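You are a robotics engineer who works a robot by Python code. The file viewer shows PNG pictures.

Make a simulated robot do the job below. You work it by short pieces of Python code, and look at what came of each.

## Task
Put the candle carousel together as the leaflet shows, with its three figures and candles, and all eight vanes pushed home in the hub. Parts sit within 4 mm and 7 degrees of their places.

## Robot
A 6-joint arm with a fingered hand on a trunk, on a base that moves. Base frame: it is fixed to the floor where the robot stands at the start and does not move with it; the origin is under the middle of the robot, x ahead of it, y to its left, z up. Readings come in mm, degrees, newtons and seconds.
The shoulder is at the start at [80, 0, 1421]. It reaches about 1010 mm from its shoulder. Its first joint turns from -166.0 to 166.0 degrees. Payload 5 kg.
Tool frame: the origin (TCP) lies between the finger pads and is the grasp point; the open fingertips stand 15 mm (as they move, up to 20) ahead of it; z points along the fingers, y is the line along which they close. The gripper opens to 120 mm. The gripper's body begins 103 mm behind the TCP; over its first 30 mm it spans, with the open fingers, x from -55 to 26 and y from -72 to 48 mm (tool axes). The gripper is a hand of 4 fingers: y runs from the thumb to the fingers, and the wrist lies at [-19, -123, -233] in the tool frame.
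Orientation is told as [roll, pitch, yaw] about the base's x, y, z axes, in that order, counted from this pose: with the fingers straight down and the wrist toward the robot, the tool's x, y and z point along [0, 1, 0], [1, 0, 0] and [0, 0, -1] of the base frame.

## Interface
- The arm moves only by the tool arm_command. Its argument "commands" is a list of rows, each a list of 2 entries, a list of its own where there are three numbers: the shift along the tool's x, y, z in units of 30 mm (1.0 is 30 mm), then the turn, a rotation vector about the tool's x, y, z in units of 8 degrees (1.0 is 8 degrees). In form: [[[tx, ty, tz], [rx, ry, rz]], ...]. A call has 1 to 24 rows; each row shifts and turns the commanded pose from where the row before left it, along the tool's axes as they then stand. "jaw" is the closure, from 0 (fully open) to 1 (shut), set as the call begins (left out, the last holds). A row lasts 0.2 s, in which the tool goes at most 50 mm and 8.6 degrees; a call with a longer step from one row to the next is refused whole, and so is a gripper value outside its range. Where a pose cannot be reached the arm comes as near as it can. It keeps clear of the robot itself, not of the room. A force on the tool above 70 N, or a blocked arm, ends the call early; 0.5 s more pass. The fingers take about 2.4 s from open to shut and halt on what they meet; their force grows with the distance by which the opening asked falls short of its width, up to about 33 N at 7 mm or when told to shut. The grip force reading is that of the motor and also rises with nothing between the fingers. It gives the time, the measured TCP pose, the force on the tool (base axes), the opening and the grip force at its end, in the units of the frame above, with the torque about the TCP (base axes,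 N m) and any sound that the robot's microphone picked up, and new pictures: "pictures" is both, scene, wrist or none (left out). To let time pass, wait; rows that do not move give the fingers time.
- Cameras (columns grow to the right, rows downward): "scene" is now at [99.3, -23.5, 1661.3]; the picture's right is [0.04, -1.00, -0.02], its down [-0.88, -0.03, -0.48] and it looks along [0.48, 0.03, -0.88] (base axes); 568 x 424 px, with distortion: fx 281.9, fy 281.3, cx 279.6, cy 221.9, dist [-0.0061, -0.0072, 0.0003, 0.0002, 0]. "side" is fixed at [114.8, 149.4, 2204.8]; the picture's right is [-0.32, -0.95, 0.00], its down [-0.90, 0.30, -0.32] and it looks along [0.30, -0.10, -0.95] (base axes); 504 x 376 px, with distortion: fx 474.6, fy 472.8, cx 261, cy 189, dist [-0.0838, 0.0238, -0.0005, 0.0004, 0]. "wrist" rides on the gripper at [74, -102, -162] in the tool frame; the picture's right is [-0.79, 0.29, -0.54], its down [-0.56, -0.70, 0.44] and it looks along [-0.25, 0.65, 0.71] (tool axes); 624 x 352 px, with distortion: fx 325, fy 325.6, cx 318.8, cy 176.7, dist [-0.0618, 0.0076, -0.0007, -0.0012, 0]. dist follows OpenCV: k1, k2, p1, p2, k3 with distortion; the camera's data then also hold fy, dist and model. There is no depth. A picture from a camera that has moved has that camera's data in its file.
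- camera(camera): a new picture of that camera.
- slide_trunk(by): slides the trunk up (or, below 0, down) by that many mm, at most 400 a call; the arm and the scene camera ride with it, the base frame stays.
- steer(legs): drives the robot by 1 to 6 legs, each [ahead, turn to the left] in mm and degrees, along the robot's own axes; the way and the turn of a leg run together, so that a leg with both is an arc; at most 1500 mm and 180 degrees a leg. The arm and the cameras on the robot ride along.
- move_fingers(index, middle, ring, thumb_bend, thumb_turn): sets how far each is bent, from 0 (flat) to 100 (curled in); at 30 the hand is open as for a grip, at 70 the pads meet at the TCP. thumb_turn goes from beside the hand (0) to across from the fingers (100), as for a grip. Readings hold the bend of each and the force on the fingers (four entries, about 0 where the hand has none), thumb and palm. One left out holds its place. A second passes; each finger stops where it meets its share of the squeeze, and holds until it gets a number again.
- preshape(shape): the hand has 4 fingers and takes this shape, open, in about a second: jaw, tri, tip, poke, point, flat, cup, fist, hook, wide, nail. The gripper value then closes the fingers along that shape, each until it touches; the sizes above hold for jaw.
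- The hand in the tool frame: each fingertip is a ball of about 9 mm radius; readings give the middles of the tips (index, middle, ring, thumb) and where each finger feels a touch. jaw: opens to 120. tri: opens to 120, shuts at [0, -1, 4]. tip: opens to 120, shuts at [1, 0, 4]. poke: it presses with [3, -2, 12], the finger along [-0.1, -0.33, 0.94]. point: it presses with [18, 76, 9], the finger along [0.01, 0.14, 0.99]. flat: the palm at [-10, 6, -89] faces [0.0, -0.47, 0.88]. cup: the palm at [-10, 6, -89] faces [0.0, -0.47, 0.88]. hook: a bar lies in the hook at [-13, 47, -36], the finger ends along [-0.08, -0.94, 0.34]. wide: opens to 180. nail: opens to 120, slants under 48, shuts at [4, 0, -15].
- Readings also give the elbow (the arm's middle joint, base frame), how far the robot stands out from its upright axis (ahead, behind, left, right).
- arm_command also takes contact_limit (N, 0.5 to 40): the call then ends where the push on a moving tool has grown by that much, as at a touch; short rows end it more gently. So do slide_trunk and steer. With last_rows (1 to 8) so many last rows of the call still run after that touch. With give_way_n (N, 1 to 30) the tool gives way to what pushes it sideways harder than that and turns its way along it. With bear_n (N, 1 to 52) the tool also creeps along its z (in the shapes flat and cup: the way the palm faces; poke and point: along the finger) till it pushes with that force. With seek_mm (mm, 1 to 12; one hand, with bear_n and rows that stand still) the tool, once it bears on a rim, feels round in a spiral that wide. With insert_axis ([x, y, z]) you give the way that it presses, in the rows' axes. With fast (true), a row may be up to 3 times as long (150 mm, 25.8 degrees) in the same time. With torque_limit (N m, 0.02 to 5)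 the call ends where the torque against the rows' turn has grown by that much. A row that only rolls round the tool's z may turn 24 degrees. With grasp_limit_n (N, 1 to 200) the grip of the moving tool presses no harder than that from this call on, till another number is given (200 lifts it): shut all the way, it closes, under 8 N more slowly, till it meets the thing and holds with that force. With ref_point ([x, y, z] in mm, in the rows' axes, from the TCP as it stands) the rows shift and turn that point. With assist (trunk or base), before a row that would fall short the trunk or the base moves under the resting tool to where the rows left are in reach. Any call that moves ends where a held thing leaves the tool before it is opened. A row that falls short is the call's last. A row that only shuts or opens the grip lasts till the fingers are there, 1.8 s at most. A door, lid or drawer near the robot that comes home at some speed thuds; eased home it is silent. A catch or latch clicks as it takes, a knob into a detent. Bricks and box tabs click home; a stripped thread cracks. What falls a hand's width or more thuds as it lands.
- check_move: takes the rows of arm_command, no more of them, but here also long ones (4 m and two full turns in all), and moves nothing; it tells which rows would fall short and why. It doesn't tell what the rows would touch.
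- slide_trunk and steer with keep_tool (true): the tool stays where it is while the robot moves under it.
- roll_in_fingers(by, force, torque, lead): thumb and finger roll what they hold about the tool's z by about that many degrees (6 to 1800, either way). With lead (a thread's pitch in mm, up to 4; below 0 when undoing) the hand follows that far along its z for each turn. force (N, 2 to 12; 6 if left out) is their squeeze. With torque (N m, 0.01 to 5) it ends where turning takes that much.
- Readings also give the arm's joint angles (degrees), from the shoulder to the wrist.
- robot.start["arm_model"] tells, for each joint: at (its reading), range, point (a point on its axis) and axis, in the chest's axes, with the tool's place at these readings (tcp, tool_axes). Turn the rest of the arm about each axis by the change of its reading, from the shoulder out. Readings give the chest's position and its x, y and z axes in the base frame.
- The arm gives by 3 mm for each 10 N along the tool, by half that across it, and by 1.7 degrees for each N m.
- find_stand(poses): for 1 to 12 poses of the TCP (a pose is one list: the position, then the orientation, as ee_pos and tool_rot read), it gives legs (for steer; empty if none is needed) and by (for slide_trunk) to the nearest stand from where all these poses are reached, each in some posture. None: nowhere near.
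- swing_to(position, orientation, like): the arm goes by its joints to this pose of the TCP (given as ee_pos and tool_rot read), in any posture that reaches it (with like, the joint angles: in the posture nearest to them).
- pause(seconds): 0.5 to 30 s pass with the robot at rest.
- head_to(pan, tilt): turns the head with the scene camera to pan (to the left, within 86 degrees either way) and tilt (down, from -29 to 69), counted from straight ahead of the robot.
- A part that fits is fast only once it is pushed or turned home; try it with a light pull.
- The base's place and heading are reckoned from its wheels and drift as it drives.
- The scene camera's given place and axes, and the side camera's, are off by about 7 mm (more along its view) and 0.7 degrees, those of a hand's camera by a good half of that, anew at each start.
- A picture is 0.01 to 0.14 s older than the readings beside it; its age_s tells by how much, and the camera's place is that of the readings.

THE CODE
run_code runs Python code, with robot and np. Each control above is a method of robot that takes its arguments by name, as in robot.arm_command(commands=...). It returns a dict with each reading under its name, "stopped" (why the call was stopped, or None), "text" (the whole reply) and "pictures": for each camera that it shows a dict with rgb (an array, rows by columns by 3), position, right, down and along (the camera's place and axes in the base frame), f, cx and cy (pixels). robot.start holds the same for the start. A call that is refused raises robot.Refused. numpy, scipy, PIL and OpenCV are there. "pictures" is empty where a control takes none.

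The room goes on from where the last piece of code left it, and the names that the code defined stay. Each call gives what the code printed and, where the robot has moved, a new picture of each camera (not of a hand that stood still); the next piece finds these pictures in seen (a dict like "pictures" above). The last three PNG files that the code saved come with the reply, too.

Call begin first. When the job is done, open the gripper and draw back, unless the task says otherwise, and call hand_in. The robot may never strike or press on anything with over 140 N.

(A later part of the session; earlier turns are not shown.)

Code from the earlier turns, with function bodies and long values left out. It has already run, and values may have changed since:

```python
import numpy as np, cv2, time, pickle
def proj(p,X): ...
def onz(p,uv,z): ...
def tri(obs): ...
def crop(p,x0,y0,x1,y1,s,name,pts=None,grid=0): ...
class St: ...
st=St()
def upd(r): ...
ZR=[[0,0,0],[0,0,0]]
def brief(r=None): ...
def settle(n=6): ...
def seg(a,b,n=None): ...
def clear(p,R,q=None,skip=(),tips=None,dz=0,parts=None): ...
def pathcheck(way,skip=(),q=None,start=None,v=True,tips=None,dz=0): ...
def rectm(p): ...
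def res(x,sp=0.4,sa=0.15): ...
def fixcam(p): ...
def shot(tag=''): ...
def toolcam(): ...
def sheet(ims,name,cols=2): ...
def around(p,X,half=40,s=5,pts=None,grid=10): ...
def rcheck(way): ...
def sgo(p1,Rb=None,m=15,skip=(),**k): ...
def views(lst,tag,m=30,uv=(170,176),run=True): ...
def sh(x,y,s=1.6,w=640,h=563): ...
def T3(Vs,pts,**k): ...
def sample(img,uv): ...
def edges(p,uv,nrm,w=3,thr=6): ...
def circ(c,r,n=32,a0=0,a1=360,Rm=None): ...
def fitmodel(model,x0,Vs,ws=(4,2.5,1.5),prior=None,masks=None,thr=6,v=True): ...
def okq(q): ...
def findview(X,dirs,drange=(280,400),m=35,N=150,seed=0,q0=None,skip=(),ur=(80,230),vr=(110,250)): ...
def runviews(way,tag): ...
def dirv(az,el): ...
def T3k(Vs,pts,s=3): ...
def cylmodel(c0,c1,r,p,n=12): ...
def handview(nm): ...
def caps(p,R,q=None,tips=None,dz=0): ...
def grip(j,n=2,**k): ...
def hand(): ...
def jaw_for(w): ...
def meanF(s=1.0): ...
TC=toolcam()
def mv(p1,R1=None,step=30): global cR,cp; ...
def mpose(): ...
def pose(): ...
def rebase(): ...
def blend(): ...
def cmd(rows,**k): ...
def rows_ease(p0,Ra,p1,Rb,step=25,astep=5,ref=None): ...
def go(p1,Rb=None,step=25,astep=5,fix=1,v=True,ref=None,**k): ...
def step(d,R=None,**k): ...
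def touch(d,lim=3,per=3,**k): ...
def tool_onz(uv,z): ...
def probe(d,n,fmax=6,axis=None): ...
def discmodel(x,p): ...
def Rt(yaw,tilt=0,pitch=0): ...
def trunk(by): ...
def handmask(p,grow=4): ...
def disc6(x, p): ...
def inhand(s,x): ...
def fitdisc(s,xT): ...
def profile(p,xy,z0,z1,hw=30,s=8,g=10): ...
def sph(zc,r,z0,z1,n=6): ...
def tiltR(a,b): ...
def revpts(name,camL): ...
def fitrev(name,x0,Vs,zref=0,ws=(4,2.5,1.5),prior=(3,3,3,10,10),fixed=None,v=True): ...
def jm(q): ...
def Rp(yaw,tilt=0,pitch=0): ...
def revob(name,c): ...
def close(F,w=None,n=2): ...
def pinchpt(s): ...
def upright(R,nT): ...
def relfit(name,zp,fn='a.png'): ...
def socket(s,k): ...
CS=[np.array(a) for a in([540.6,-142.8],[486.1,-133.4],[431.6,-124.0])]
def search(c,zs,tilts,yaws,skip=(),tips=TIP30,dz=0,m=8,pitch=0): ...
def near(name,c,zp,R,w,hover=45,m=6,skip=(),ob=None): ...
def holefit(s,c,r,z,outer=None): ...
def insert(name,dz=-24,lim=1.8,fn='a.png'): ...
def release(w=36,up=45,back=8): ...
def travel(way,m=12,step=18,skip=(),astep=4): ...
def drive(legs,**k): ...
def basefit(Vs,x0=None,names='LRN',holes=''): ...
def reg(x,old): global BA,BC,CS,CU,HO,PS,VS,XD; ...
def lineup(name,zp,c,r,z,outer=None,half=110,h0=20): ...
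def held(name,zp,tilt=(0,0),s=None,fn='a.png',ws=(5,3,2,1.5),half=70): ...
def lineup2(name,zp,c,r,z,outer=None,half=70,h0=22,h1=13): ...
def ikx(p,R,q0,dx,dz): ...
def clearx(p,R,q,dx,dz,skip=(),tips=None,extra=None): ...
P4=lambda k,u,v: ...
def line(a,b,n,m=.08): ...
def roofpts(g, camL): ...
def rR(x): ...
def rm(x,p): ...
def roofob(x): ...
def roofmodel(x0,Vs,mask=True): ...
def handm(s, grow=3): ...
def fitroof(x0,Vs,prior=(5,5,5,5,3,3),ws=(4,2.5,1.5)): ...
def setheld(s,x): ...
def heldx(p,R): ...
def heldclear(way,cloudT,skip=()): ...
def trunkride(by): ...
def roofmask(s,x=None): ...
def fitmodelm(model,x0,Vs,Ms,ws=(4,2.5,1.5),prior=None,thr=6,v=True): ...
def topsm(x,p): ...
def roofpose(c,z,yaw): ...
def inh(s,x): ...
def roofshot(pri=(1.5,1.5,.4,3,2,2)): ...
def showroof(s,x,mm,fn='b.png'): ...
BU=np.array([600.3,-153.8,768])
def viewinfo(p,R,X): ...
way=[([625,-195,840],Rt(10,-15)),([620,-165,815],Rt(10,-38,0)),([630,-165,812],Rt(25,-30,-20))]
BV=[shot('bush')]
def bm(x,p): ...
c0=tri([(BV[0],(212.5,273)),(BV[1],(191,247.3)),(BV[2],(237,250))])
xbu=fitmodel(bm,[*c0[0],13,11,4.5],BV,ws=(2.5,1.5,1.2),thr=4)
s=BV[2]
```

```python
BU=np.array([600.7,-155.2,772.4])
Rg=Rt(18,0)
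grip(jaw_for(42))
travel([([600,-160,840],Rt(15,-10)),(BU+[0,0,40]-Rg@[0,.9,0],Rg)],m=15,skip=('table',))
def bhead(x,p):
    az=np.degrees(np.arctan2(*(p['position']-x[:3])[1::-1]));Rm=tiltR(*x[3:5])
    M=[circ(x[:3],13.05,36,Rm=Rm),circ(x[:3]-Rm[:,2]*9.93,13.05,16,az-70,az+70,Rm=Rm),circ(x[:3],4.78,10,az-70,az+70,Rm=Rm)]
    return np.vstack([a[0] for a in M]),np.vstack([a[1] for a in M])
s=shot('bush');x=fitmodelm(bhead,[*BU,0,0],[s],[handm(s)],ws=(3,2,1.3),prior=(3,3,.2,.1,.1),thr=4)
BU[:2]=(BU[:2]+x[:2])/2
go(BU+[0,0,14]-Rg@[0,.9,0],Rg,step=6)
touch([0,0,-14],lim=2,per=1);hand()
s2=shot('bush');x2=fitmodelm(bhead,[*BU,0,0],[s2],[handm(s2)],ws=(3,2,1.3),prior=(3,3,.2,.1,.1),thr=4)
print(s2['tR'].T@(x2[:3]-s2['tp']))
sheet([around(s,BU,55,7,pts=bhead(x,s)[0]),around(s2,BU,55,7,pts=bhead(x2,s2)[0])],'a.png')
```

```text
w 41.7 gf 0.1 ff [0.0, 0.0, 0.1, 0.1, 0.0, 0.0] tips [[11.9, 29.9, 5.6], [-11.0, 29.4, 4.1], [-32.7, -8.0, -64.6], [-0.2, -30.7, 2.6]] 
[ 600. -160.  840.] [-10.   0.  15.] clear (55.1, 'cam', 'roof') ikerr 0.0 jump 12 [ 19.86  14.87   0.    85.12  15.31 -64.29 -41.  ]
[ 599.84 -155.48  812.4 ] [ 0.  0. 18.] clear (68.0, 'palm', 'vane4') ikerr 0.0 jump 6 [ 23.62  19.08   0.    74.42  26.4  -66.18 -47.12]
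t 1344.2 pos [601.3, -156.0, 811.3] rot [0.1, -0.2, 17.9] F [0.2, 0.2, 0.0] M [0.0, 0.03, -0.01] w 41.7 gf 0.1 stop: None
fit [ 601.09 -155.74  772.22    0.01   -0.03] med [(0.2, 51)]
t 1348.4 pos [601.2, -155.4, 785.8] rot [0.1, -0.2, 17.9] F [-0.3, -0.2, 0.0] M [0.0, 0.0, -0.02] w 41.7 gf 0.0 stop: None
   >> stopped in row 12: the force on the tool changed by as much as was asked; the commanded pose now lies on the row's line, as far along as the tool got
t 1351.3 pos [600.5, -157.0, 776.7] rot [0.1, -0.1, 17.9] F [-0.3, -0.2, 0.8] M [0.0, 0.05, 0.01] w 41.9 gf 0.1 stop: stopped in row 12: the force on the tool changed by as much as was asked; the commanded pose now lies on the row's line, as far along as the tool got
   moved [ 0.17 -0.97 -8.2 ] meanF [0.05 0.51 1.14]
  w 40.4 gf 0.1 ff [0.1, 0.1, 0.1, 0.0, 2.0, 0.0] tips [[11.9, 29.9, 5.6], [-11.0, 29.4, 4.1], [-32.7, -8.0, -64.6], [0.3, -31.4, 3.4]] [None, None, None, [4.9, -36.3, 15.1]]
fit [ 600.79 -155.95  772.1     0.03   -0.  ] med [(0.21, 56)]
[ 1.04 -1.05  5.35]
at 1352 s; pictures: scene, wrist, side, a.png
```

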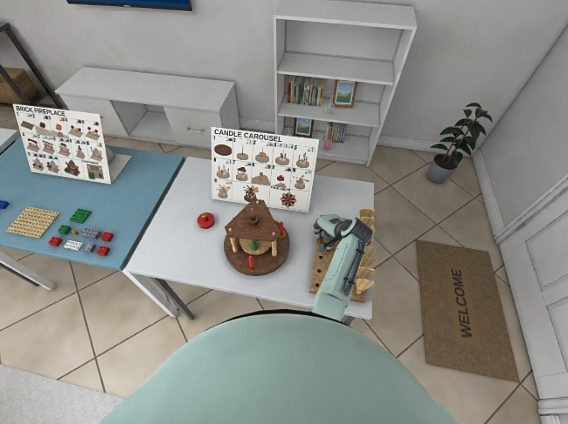

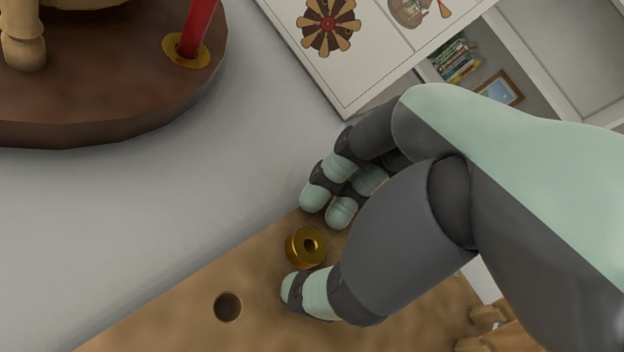

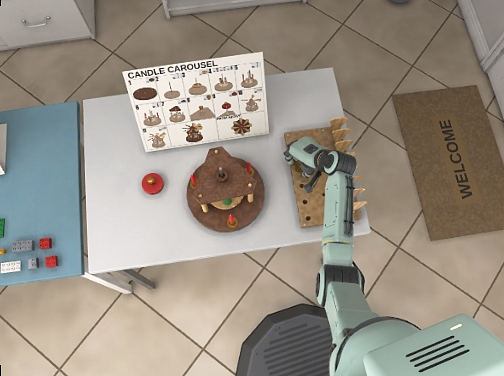

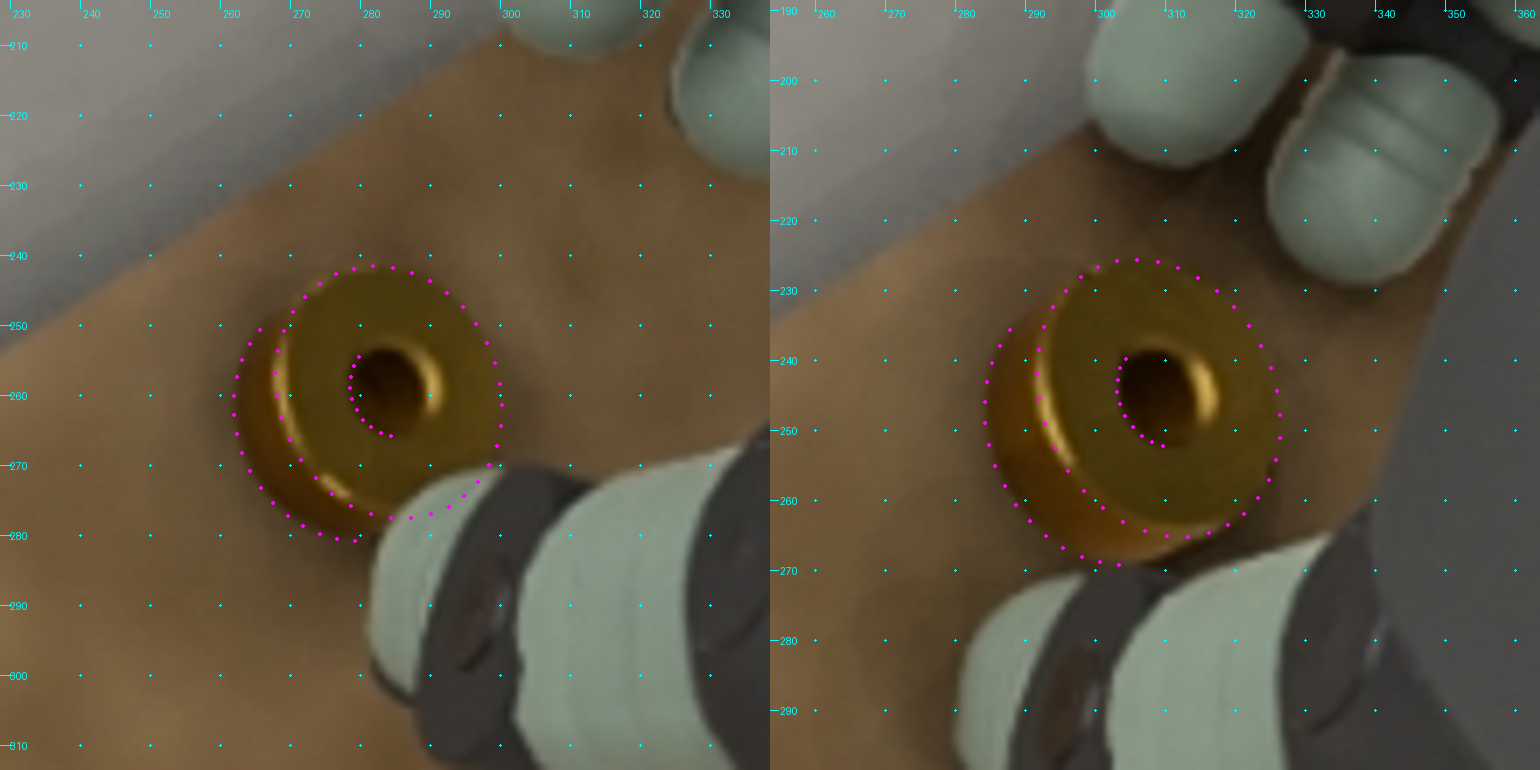

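```python
step(Rg@[0.8,-1.2,0.2])
close(6,w=30)
s=shot('bush');x=fitmodelm(bhead,[*BU,0,0],[s],[handm(s)],ws=(3,2,1.3),prior=(3,3,.5,2,2),thr=4);print(s['tR'].T@(x[:3]-s['tp']))
touch([0,0,7],lim=3,per=1);hand()
s2=shot('bush');x2=fitmodelm(bhead,[*(x[:3]+[0,0,6]),0,0],[s2],[handm(s2)],ws=(4,2,1.3),prior=(1,1,3,3,3),thr=4);print(s2['tR'].T@(x2[:3]-s2['tp']))
sheet([around(s,BU,55,7,pts=bhead(x,s)[0]),around(s2,BU,55,7,pts=bhead(x2,s2)[0])],'a.png')
```

```text
t 1356.3 pos [600.8, -156.5, 777.6] rot [0.1, -0.1, 17.9] F [0.8, -1.0, 0.8] M [-0.01, 0.07, -0.02] w 43.3 gf 0.1 stop: None
  w 30.6 gf 0.0 ff [0.1, 0.1, 0.0, 0.0, 1.8, 0.1] tips [[11.0, 24.2, 4.4], [-10.6, 23.7, 4.1], [-32.9, -8.2, -65.6], [-0.2, -26.0, 4.0]] [None, None, None, [4.9, -28.5, 15.2]]
  w 18.0 gf 6.2 ff [3.0, 2.0, 0.0, 0.1, 5.8, 0.0] tips [[11.3, 18.3, 5.3], [-10.1, 15.9, 4.1], [-32.8, -8.0, -71.4], [0.2, -18.7, 2.6]] [[6.9, 13.1, 4.5], [-6.1, 11.7, 3.7], None, [0.1, -13.0, 6.5]]
  w 18.2 gf 6.0 ff [2.9, 2.2, 0.0, 0.0, 6.0, 0.0] tips [[11.3, 18.3, 5.3], [-10.1, 15.9, 4.1], [-32.9, -6.1, -78.1], [0.2, -18.7, 2.6]] [[5.7, 11.7, 5.4], [-6.1, 11.1, 4.6], None, [-0.2, -13.1, 4.9]]
fit [ 601.95 -156.11  772.39    3.07    4.07] med [(0.12, 28)]
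[0.51 0.97 4.92]
t 1366.2 pos [601.5, -156.8, 784.1] rot [0.1, -0.2, 17.9] F [0.0, -0.4, 2.1] M [0.0, 0.06, -0.03] w 15.1 gf 6.0 stop: None
   moved [ 1.64 -0.35  7.15] meanF [ 0.28 -0.53  2.63]
  w 13.4 gf 5.6 ff [0.4, 1.3, 0.1, 0.0, 2.5, 0.1] tips [[11.0, 13.1, 3.5], [-11.2, 13.5, 4.1], [-33.2, -5.3, -76.9], [0.1, -11.6, 2.0]] [[7.8, 9.6, 11.1], [-5.7, 9.7, 13.7], None, [0.3, -12.3, 11.0]]
fit [ 602.04 -154.84  778.32  -10.08  -25.24] med [(0.11, 12)]
[1.18 0.36 5.63]
at 1367 s; pictures: scene, wrist, side, a.png
```

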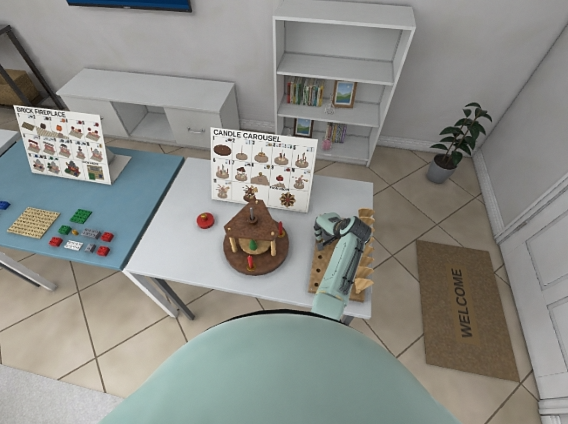

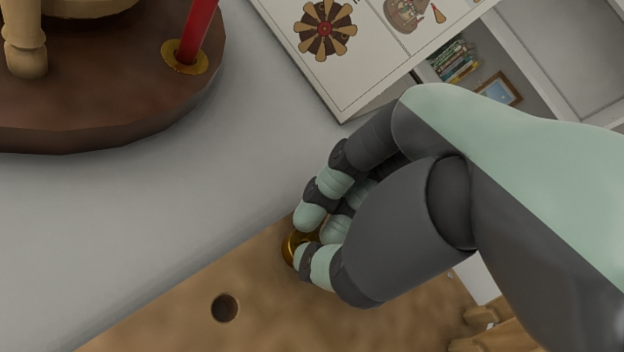

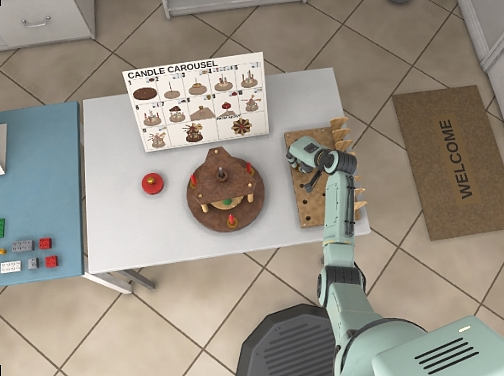

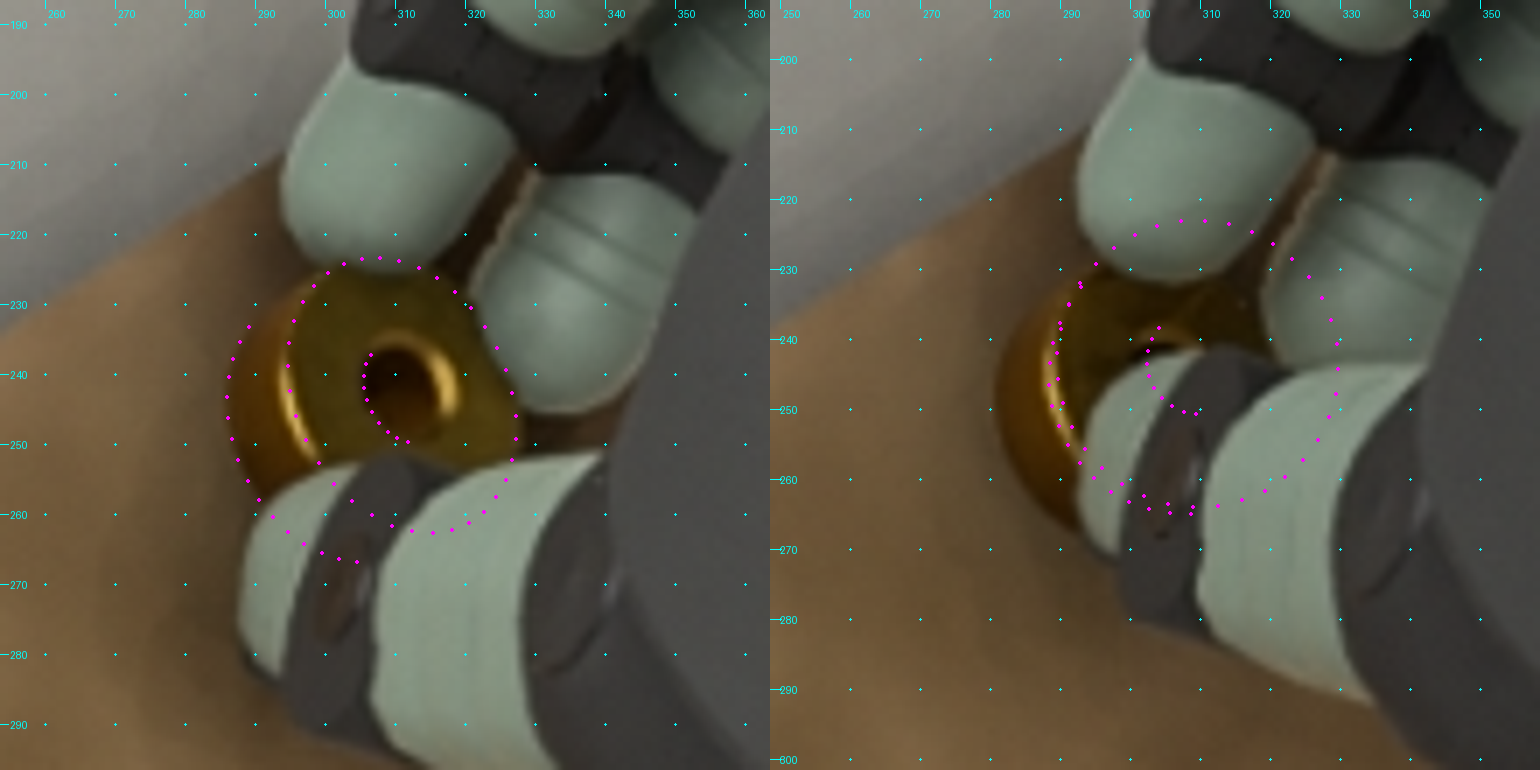

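```python
grip(jaw_for(36))
go(BU+[0,0,75],Rg,step=10,fix=0)
r=upd(robot.preshape(shape='nail'));hand();print(r['text'][:600])
NS=[]
for j in (0.5,0.6,0.65,0.7,0.75,0.8,0.85):
    grip(j);print(j,st.r['bend']);NS.append(shot('nail'))
sheet([crop(s,240,140,420,340,3,None,pts=proj(TC,s['tips'])) for s in NS[::2]+[NS[3]]+[NS[5]]],'a.png',3)
```

```text
w 35.9 gf 0.1 ff [0.0, 0.1, 0.0, 0.1, 0.1, 0.1] tips [[10.6, 26.8, 4.8], [-11.7, 27.1, 5.6], [-33.1, -8.4, -65.2], [-0.1, -28.4, 3.1]] 
t 1374.8 pos [600.6, -154.6, 846.0] rot [0.1, -0.2, 17.9] F [-0.4, 0.5, 0.5] M [0.0, 0.02, -0.04] w 35.9 gf 0.0 stop: None
  w 111.2 gf 0.1 ff [0.1, 0.0, 0.0, 0.0, 0.0, 0.0] tips [[1.2, 67.4, 2.9], [-12.5, -3.9, -52.7], [-33.1, -8.4, -65.2], [0.3, -69.6, 1.4]] 
clock: 1375.7
ee_pos: [600.4, -154.5, 846.0]
tool_rot: [0.1, -0.2, 17.9]
force: [0.8, -0.3, -0.1]
moment: [-0.01, -0.01, 0.04]
gripper_width: 111.2
finger_force: 0.1
shape: nail
bend: [31.0, 92.0, 95.0, 23.0, 98.0]
finger forces: [0.1, 0.0, 0.0, 0.0, 0.0, 0.0]
fingertips: [[1.2, 67.4, 2.9], [-12.5, -3.9, -52.7], [-33.1, -8.4, -65.2], [0.3, -69.6, 1.4]]
joint angles: [23.6, 19.0, 0.0, 80.0, 25.5, -70.9, -44.5]
elbow: [166.8, -71.4, 1067.3]
trunk travel left (down, up): [-719.0, 121.0]
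robot x, y, heading: [-66.6, -1.1, -0.9]
stands out: [747.0, 296.0, 338.0, 338.0]
chest position: [-53.1, -2.0,
  w 59.9 gf 0.1 ff [0.1, 0.0, 0.0, 0.1, 0.0, 0.0] tips [[-0.5, 39.0, -5.1], [-11.6, -4.5, -55.4], [-32.6, -8.3, -65.1], [-0.4, -39.9, -7.3]] 
0.5 [54.0, 93.0, 95.0, 42.0, 100.0]
  w 48.0 gf 0.1 ff [0.0, 0.0, 0.1, 0.0, 0.0, 0.0] tips [[3.1, 33.1, -14.7], [-10.4, -3.8, -56.4], [-32.9, -8.6, -64.8], [3.2, -33.9, -16.4]] 
0.6 [64.0, 93.0, 95.0, 42.0, 100.0]
  w 41.2 gf 0.0 ff [0.0, 0.0, 0.0, 0.0, 0.0, 0.0] tips [[3.5, 30.4, -14.4], [-10.4, -3.8, -56.4], [-33.0, -8.1, -66.1], [3.4, -30.7, -16.4]] 
0.65 [66.0, 93.0, 95.0, 47.0, 100.0]
  w 36.0 gf 0.0 ff [0.0, 0.0, 0.1, 0.0, 0.0, 0.0] tips [[3.0, 27.7, -14.3], [-12.0, -3.9, -55.5], [-32.8, -8.2, -65.1], [3.2, -28.0, -15.5]] 
0.7 [70.0, 93.0, 95.0, 48.0, 100.0]
  w 29.1 gf 0.1 ff [0.0, 0.1, 0.0, 0.0, 0.0, 0.0] tips [[4.3, 24.4, -13.5], [-12.1, -4.8, -55.7], [-32.8, -8.2, -65.1], [3.0, -24.8, -16.1]] 
0.75 [71.0, 93.0, 95.0, 48.0, 100.0]
  w 23.4 gf 0.0 ff [0.0, 0.1, 0.0, 0.0, 0.1, 0.0] tips [[4.1, 21.5, -13.4], [-11.8, -4.5, -54.9], [-32.8, -8.2, -65.1], [3.0, -22.3, -15.7]] 
0.8 [72.0, 93.0, 95.0, 48.0, 100.0]
  w 18.6 gf 0.1 ff [0.0, 0.0, 0.1, 0.0, 0.0, 0.0] tips [[4.4, 17.8, -15.1], [-11.1, -5.7, -56.6], [-32.8, -8.2, -65.1], [3.0, -19.3, -16.3]] 
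0.85 [73.0, 93.0, 95.0, 48.0, 100.0]
at 1389 s; pictures: scene, wrist, side, a.png
```

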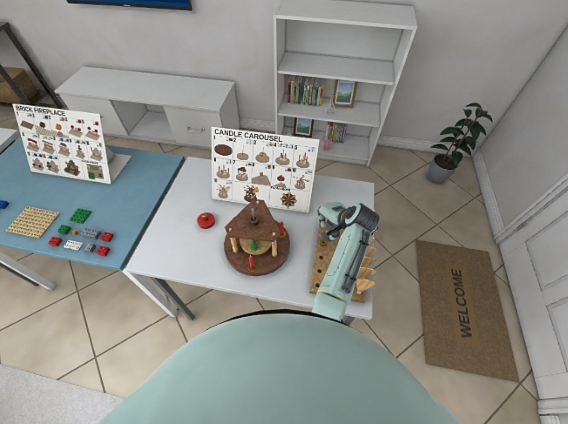

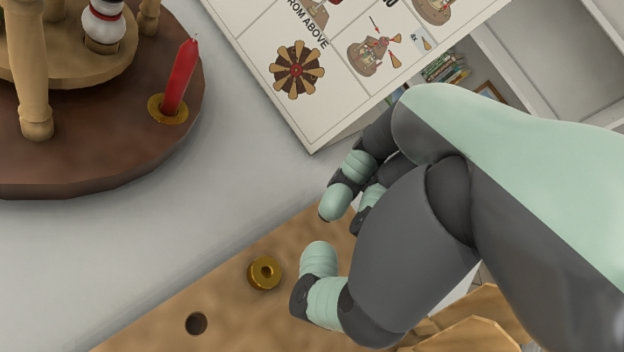

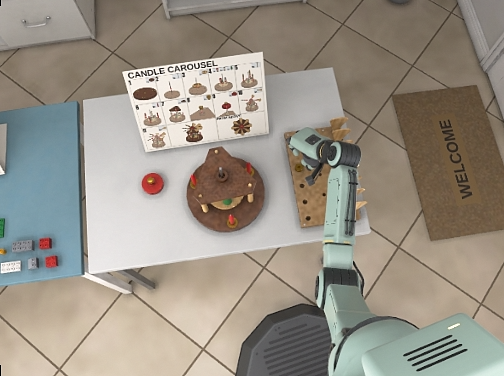

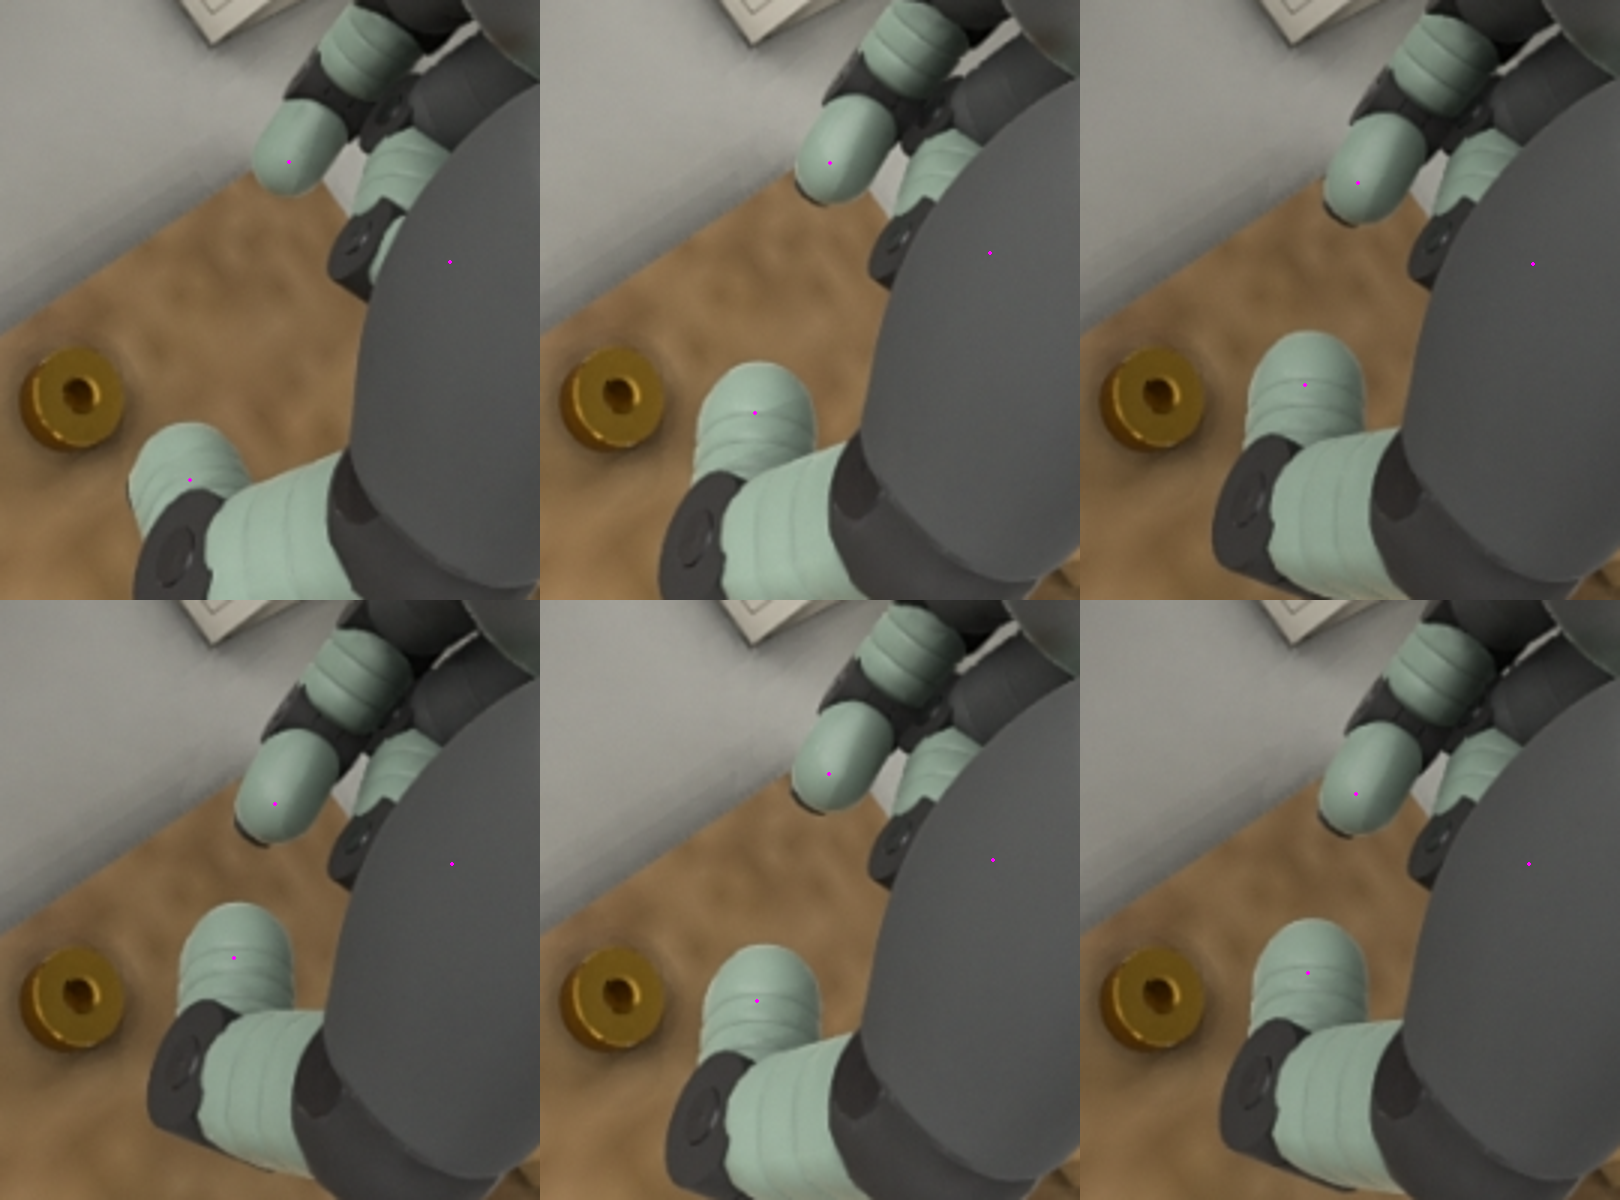

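```python
grip(0.70)
NP=np.array([3.4,-0.2,-15.1]);Rg=Rt(18,7)
print(pathcheck([(BU+[0,0,20]-Rg@NP,Rg),(BU-Rg@NP,Rg)],skip=('table',))[-1][0])
go(BU+[0,0,20]-Rg@NP,Rg,step=8)
s=shot('bush');x=fitmodelm(bhead,[*BU,0,0],[s],[None],ws=(3,2,1.3),prior=(3,3,.2,.1,.1),thr=4)
BU[:2]=(BU[:2]+x[:2])/2
go(BU+[0,0,7]-Rg@NP,Rg,step=5)
touch([0,0,-12],lim=2,per=.8);hand()
s2=shot('bush');x2=fitmodelm(bhead,[*BU,0,0],[s2],[None],ws=(3,2,1.3),prior=(3,3,.2,.1,.1),thr=4)
print(s2['tR'].T@(x2[:3]-s2['tp']), x2[:3]-pinchpt(s2))
sheet([around(s,BU,55,7,pts=bhead(x,s)[0]),around(s2,BU,55,7,pts=bhead(x2,s2)[0])],'a.png')
```

```text
w 35.3 gf 0.0 ff [0.1, 0.0, 0.0, 0.1, 0.0, 0.1] tips [[2.8, 27.0, -14.5], [-11.1, -5.7, -56.6], [-32.8, -8.2, -65.1], [2.7, -27.9, -15.5]] 
[ 601.56 -156.87  777.  ] [ 7.  0. 18.] clear (28.5, 'palm', 'vane4') ikerr 0.0 jump 11 [ 25.93  23.5    0.    61.03  33.39 -63.8  -51.75]
[ 601.56 -156.87  757.  ] [ 7.  0. 18.] clear (16.3, 'wrist', 'vane3') ikerr 0.0 jump 3 [ 25.92  24.47   0.    56.03  34.59 -60.45 -54.29]
(16.3, 'wrist', 'vane3')
t 1400.9 pos [602.2, -155.0, 777.9] rot [6.9, -0.3, 18.1] F [0.2, -0.6, 1.3] M [0.04, -0.03, 0.0] w 35.3 gf 0.1 stop: None
fit [ 602.63 -155.61  772.48    0.04    0.01] med [(0.23, 49)]
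t 1403.1 pos [602.6, -156.0, 763.7] rot [6.9, 0.0, 18.1] F [0.3, 0.0, 0.5] M [0.0, 0.0, -0.01] w 35.3 gf 0.0 stop: None
   >> stopped in row 12: the force on the tool changed by as much as was asked; the commanded pose now lies on the row's line, as far along as the tool got
t 1406.0 pos [601.8, -156.0, 756.1] rot [6.9, 0.0, 18.1] F [0.5, -0.2, 1.1] M [-0.04, -0.05, -0.01] w 36.3 gf 0.2 stop: stopped in row 12: the force on the tool changed by as much as was asked; the commanded pose now lies on the row's line, as far along as the tool got
   moved [-0.47  0.8  -7.92] meanF [ 0.03 -0.22  0.4 ]
  w 35.8 gf 0.1 ff [0.1, 0.0, 0.1, 0.1, 0.3, 0.0] tips [[2.8, 27.0, -14.5], [-11.1, -5.7, -56.6], [-32.8, -8.2, -65.1], [3.2, -27.8, -17.4]] 
fit [ 600.55 -155.29  772.31    0.04    0.01] med [(0.22, 50)]
[  3.08  -1.02 -16.55] [-0.6  -0.18  0.6 ]
at 1407 s; pictures: scene, wrist, side, a.png
```

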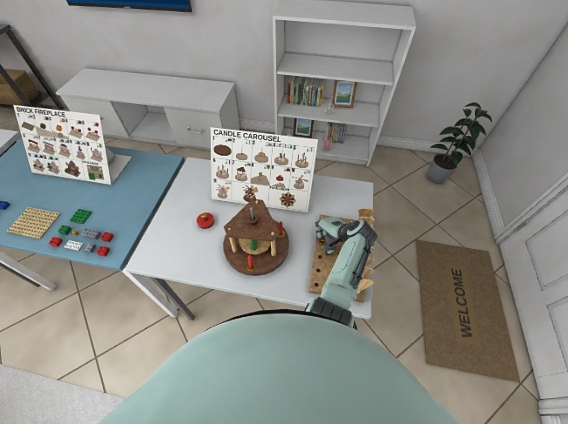

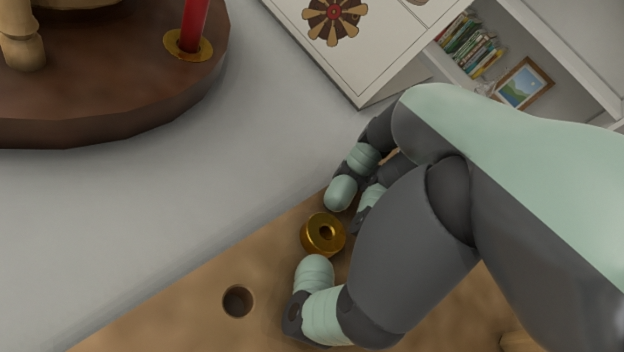

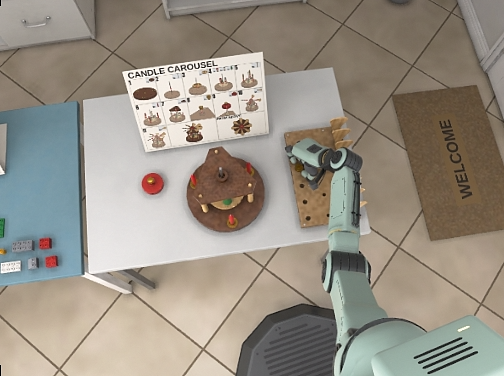

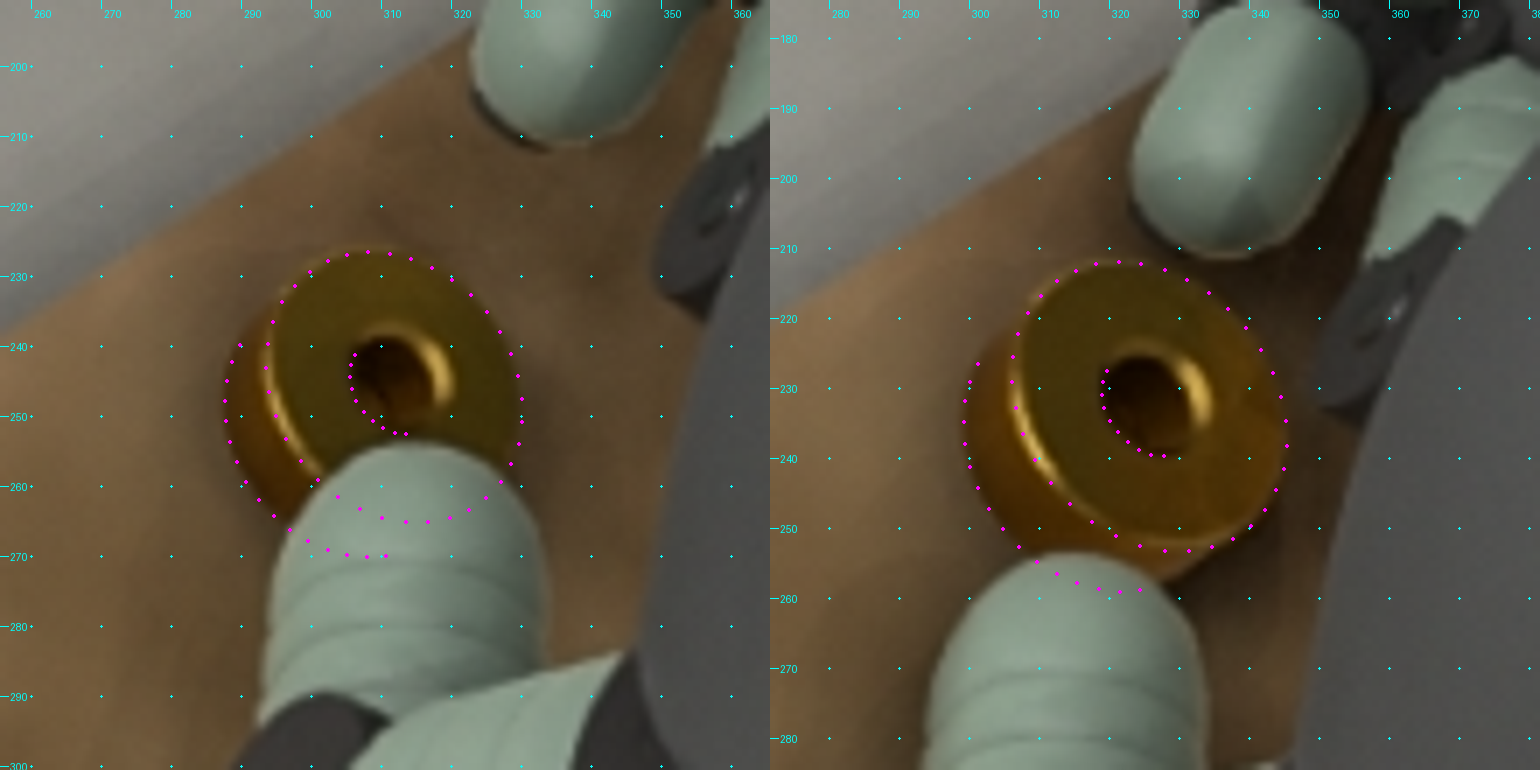

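```python
r=cmd([ZR]*5,bear_n=3);hand();brief()
r=cmd([ZR]*6,jaw=1.0,grasp_limit_n=5,bear_n=3);hand();brief()
upd(robot.pause(seconds=1));hand();rebase()
s=shot('bush');x=fitmodelm(bhead,[*BU,0,0],[s],[None],ws=(3,2,1.3),prior=(3,3,.5,1,1),thr=4);print(s['tR'].T@(x[:3]-s['tp']))
step([0,0,8]);hand();print(meanF())
s2=shot('bush');x2=fitmodelm(bhead,[*(s2['tp']+s2['tR']@(s['tR'].T@(x[:3]-s['tp']))),0,0],[s2],[None],ws=(4,2,1.3),prior=(1,1,3,2,2),thr=4);print(s2['tR'].T@(x2[:3]-s2['tp']))
sheet([around(s,BU,55,7,pts=bhead(x,s)[0]),around(s2,BU,55,7,pts=bhead(x2,s2)[0])],'a.png')
```

```text
w 35.8 gf 0.1 ff [1.5, 0.0, 0.0, 0.0, 2.2, 0.0] tips [[2.8, 27.0, -14.5], [-11.1, -5.7, -56.6], [-32.8, -8.2, -65.1], [3.2, -27.5, -16.4]] [[7.1, 22.2, -5.1], None, None, [-2.3, -21.0, -7.6]]
t 1408.1 pos [602.2, -155.9, 756.0] rot [6.9, -0.1, 18.1] F [-0.4, 0.6, 4.5] M [-0.02, -0.02, 0.01] w 35.8 gf 0.1 stop: None
  w 19.9 gf 5.3 ff [6.4, 0.1, 0.0, 0.0, 6.8, 0.0] tips [[5.1, 17.6, -14.7], [-11.4, -4.0, -63.8], [-33.3, -7.6, -73.0], [3.5, -21.4, -16.9]] [[3.6, 12.2, -12.8], None, None, [2.3, -13.1, -14.7]]
t 1409.8 pos [602.1, -156.3, 755.6] rot [7.0, -0.1, 18.1] F [-0.2, -1.0, 3.0] M [0.04, -0.04, 0.02] w 19.9 gf 5.3 stop: None
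  w 19.5 gf 4.9 ff [6.3, 0.1, 0.0, 0.0, 6.7, 0.0] tips [[5.1, 17.6, -14.7], [-10.8, -2.8, -67.2], [-32.4, -5.6, -76.5], [3.5, -21.4, -16.9]] [[3.9, 12.6, -14.0], None, None, [2.5, -13.3, -14.9]]
fit [ 601.17 -154.98  772.21    1.53    2.74] med [(0.37, 51)]
[  3.36  -0.27 -16.46]
t 1415.2 pos [602.9, -155.2, 762.4] rot [6.9, 0.0, 18.1] F [-1.3, 0.1, -0.8] M [0.0, -0.02, -0.05] w 18.9 gf 4.8 stop: None
  w 18.9 gf 4.8 ff [4.4, 0.0, 0.0, 0.0, 5.2, 0.0] tips [[5.4, 18.0, -14.8], [-10.8, -2.8, -67.2], [-32.4, -5.6, -76.5], [3.5, -21.4, -16.9]] [[5.5, 10.5, -14.9], None, None, [3.0, -12.6, -15.9]]
[-0.4  -0.37 -0.88]
fit [ 601.86 -154.24  776.09   -1.86   -1.24] med [(0.24, 48)]
[  3.6   -0.62 -14.22]
at 1416 s; pictures: scene, wrist, side, a.png
```

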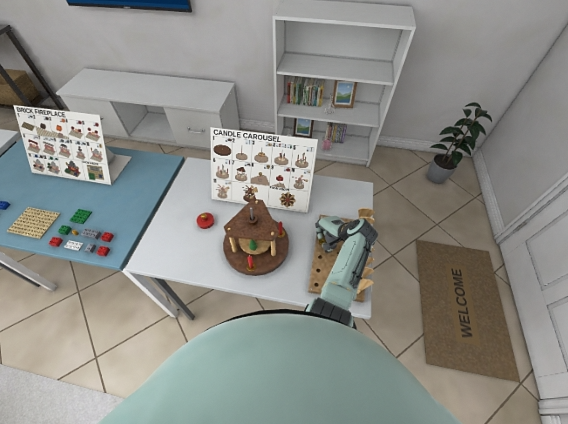

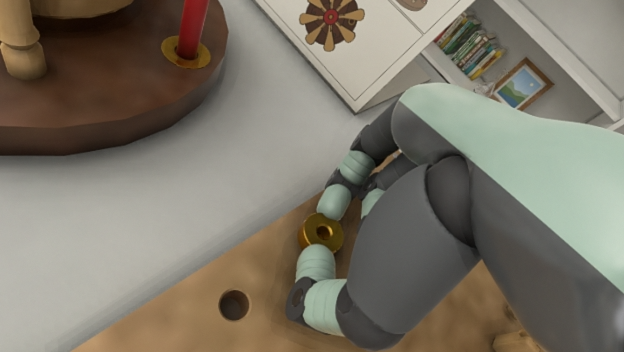

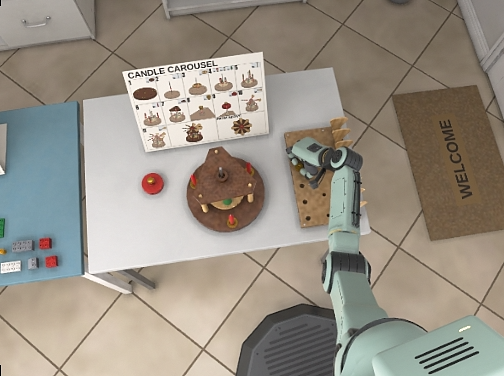

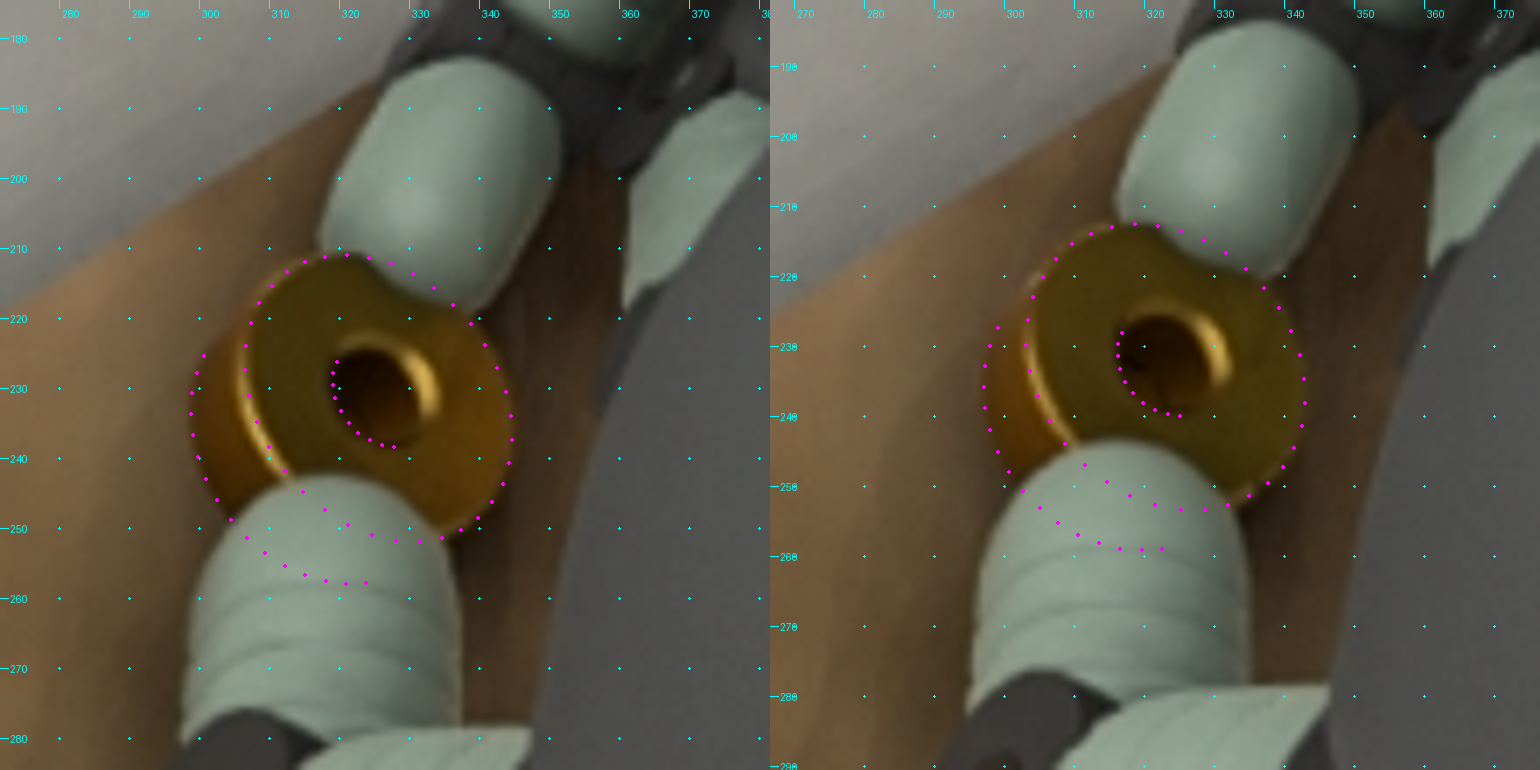

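```python
st.bT=s2['tR'].T@(x2[:3]-s2['tp'])
def bushshot(pr=(1,1,2,2,2)):
    s=shot('bush');x=fitmodelm(bhead,[*(s['tp']+s['tR']@st.bT),0,0],[s],[None],ws=(3,2,1.3),prior=pr,thr=4);print('inhand',s['tR'].T@(x[:3]-s['tp']),'px',proj(s,x[:3]));hand();return s,x
upd(robot.pause(seconds=8));sa,xa=bushshot()
for i in range(3):
    cmd([[list(Rg.T@[0,0,3/30]),[0,0,0]],[list(Rg.T@[0,0,-3/30]),[0,0,0]]]*3)
settle();sb,xb_=bushshot()
upd(robot.pause(seconds=8));sc_,xc=bushshot()
sheet([crop(q,280,190,370,280,7,None,grid=10) for q in (s2,sa,sb,sc_)],'a.png',2)
```

```text
fit [ 601.75 -154.74  777.49    0.79    3.59] med [(0.33, 47)]
inhand [  3.24  -0.91 -15.68] px [325.22 232.2 ]
  w 18.4 gf 5.2 ff [5.5, 0.0, 0.0, 0.0, 6.1, 0.0] tips [[3.1, 18.0, -15.1], [-10.8, -2.8, -67.2], [-32.4, -5.6, -76.5], [3.1, -21.2, -16.2]] [[3.3, 10.7, -15.1], None, None, [2.3, -13.3, -15.8]]
fit [ 601.61 -154.02  776.68    0.55    1.26] med [(0.24, 47)]
inhand [  2.72  -0.15 -14.56] px [325.18 232.22]
  w 18.4 gf 4.8 ff [5.6, 0.1, 0.0, 0.0, 5.6, 0.0] tips [[3.1, 18.0, -15.1], [-10.8, -2.8, -67.2], [-32.4, -5.6, -76.5], [3.1, -21.2, -16.2]] [[3.9, 10.5, -14.1], None, None, [2.5, -12.8, -16.1]]
fit [ 601.69 -154.01  776.71   -1.65    3.72] med [(0.38, 47)]
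inhand [  2.81  -0.05 -14.58] px [325.14 231.99]
  w 18.4 gf 5.3 ff [5.6, 0.0, 0.1, 0.0, 5.7, 0.0] tips [[3.1, 18.0, -15.1], [-10.8, -2.8, -67.2], [-32.4, -5.6, -76.5], [3.1, -21.2, -16.2]] [[3.8, 11.6, -13.7], None, None, [2.9, -12.4, -15.6]]
at 1440 s; pictures: scene, wrist, side, a.png
```

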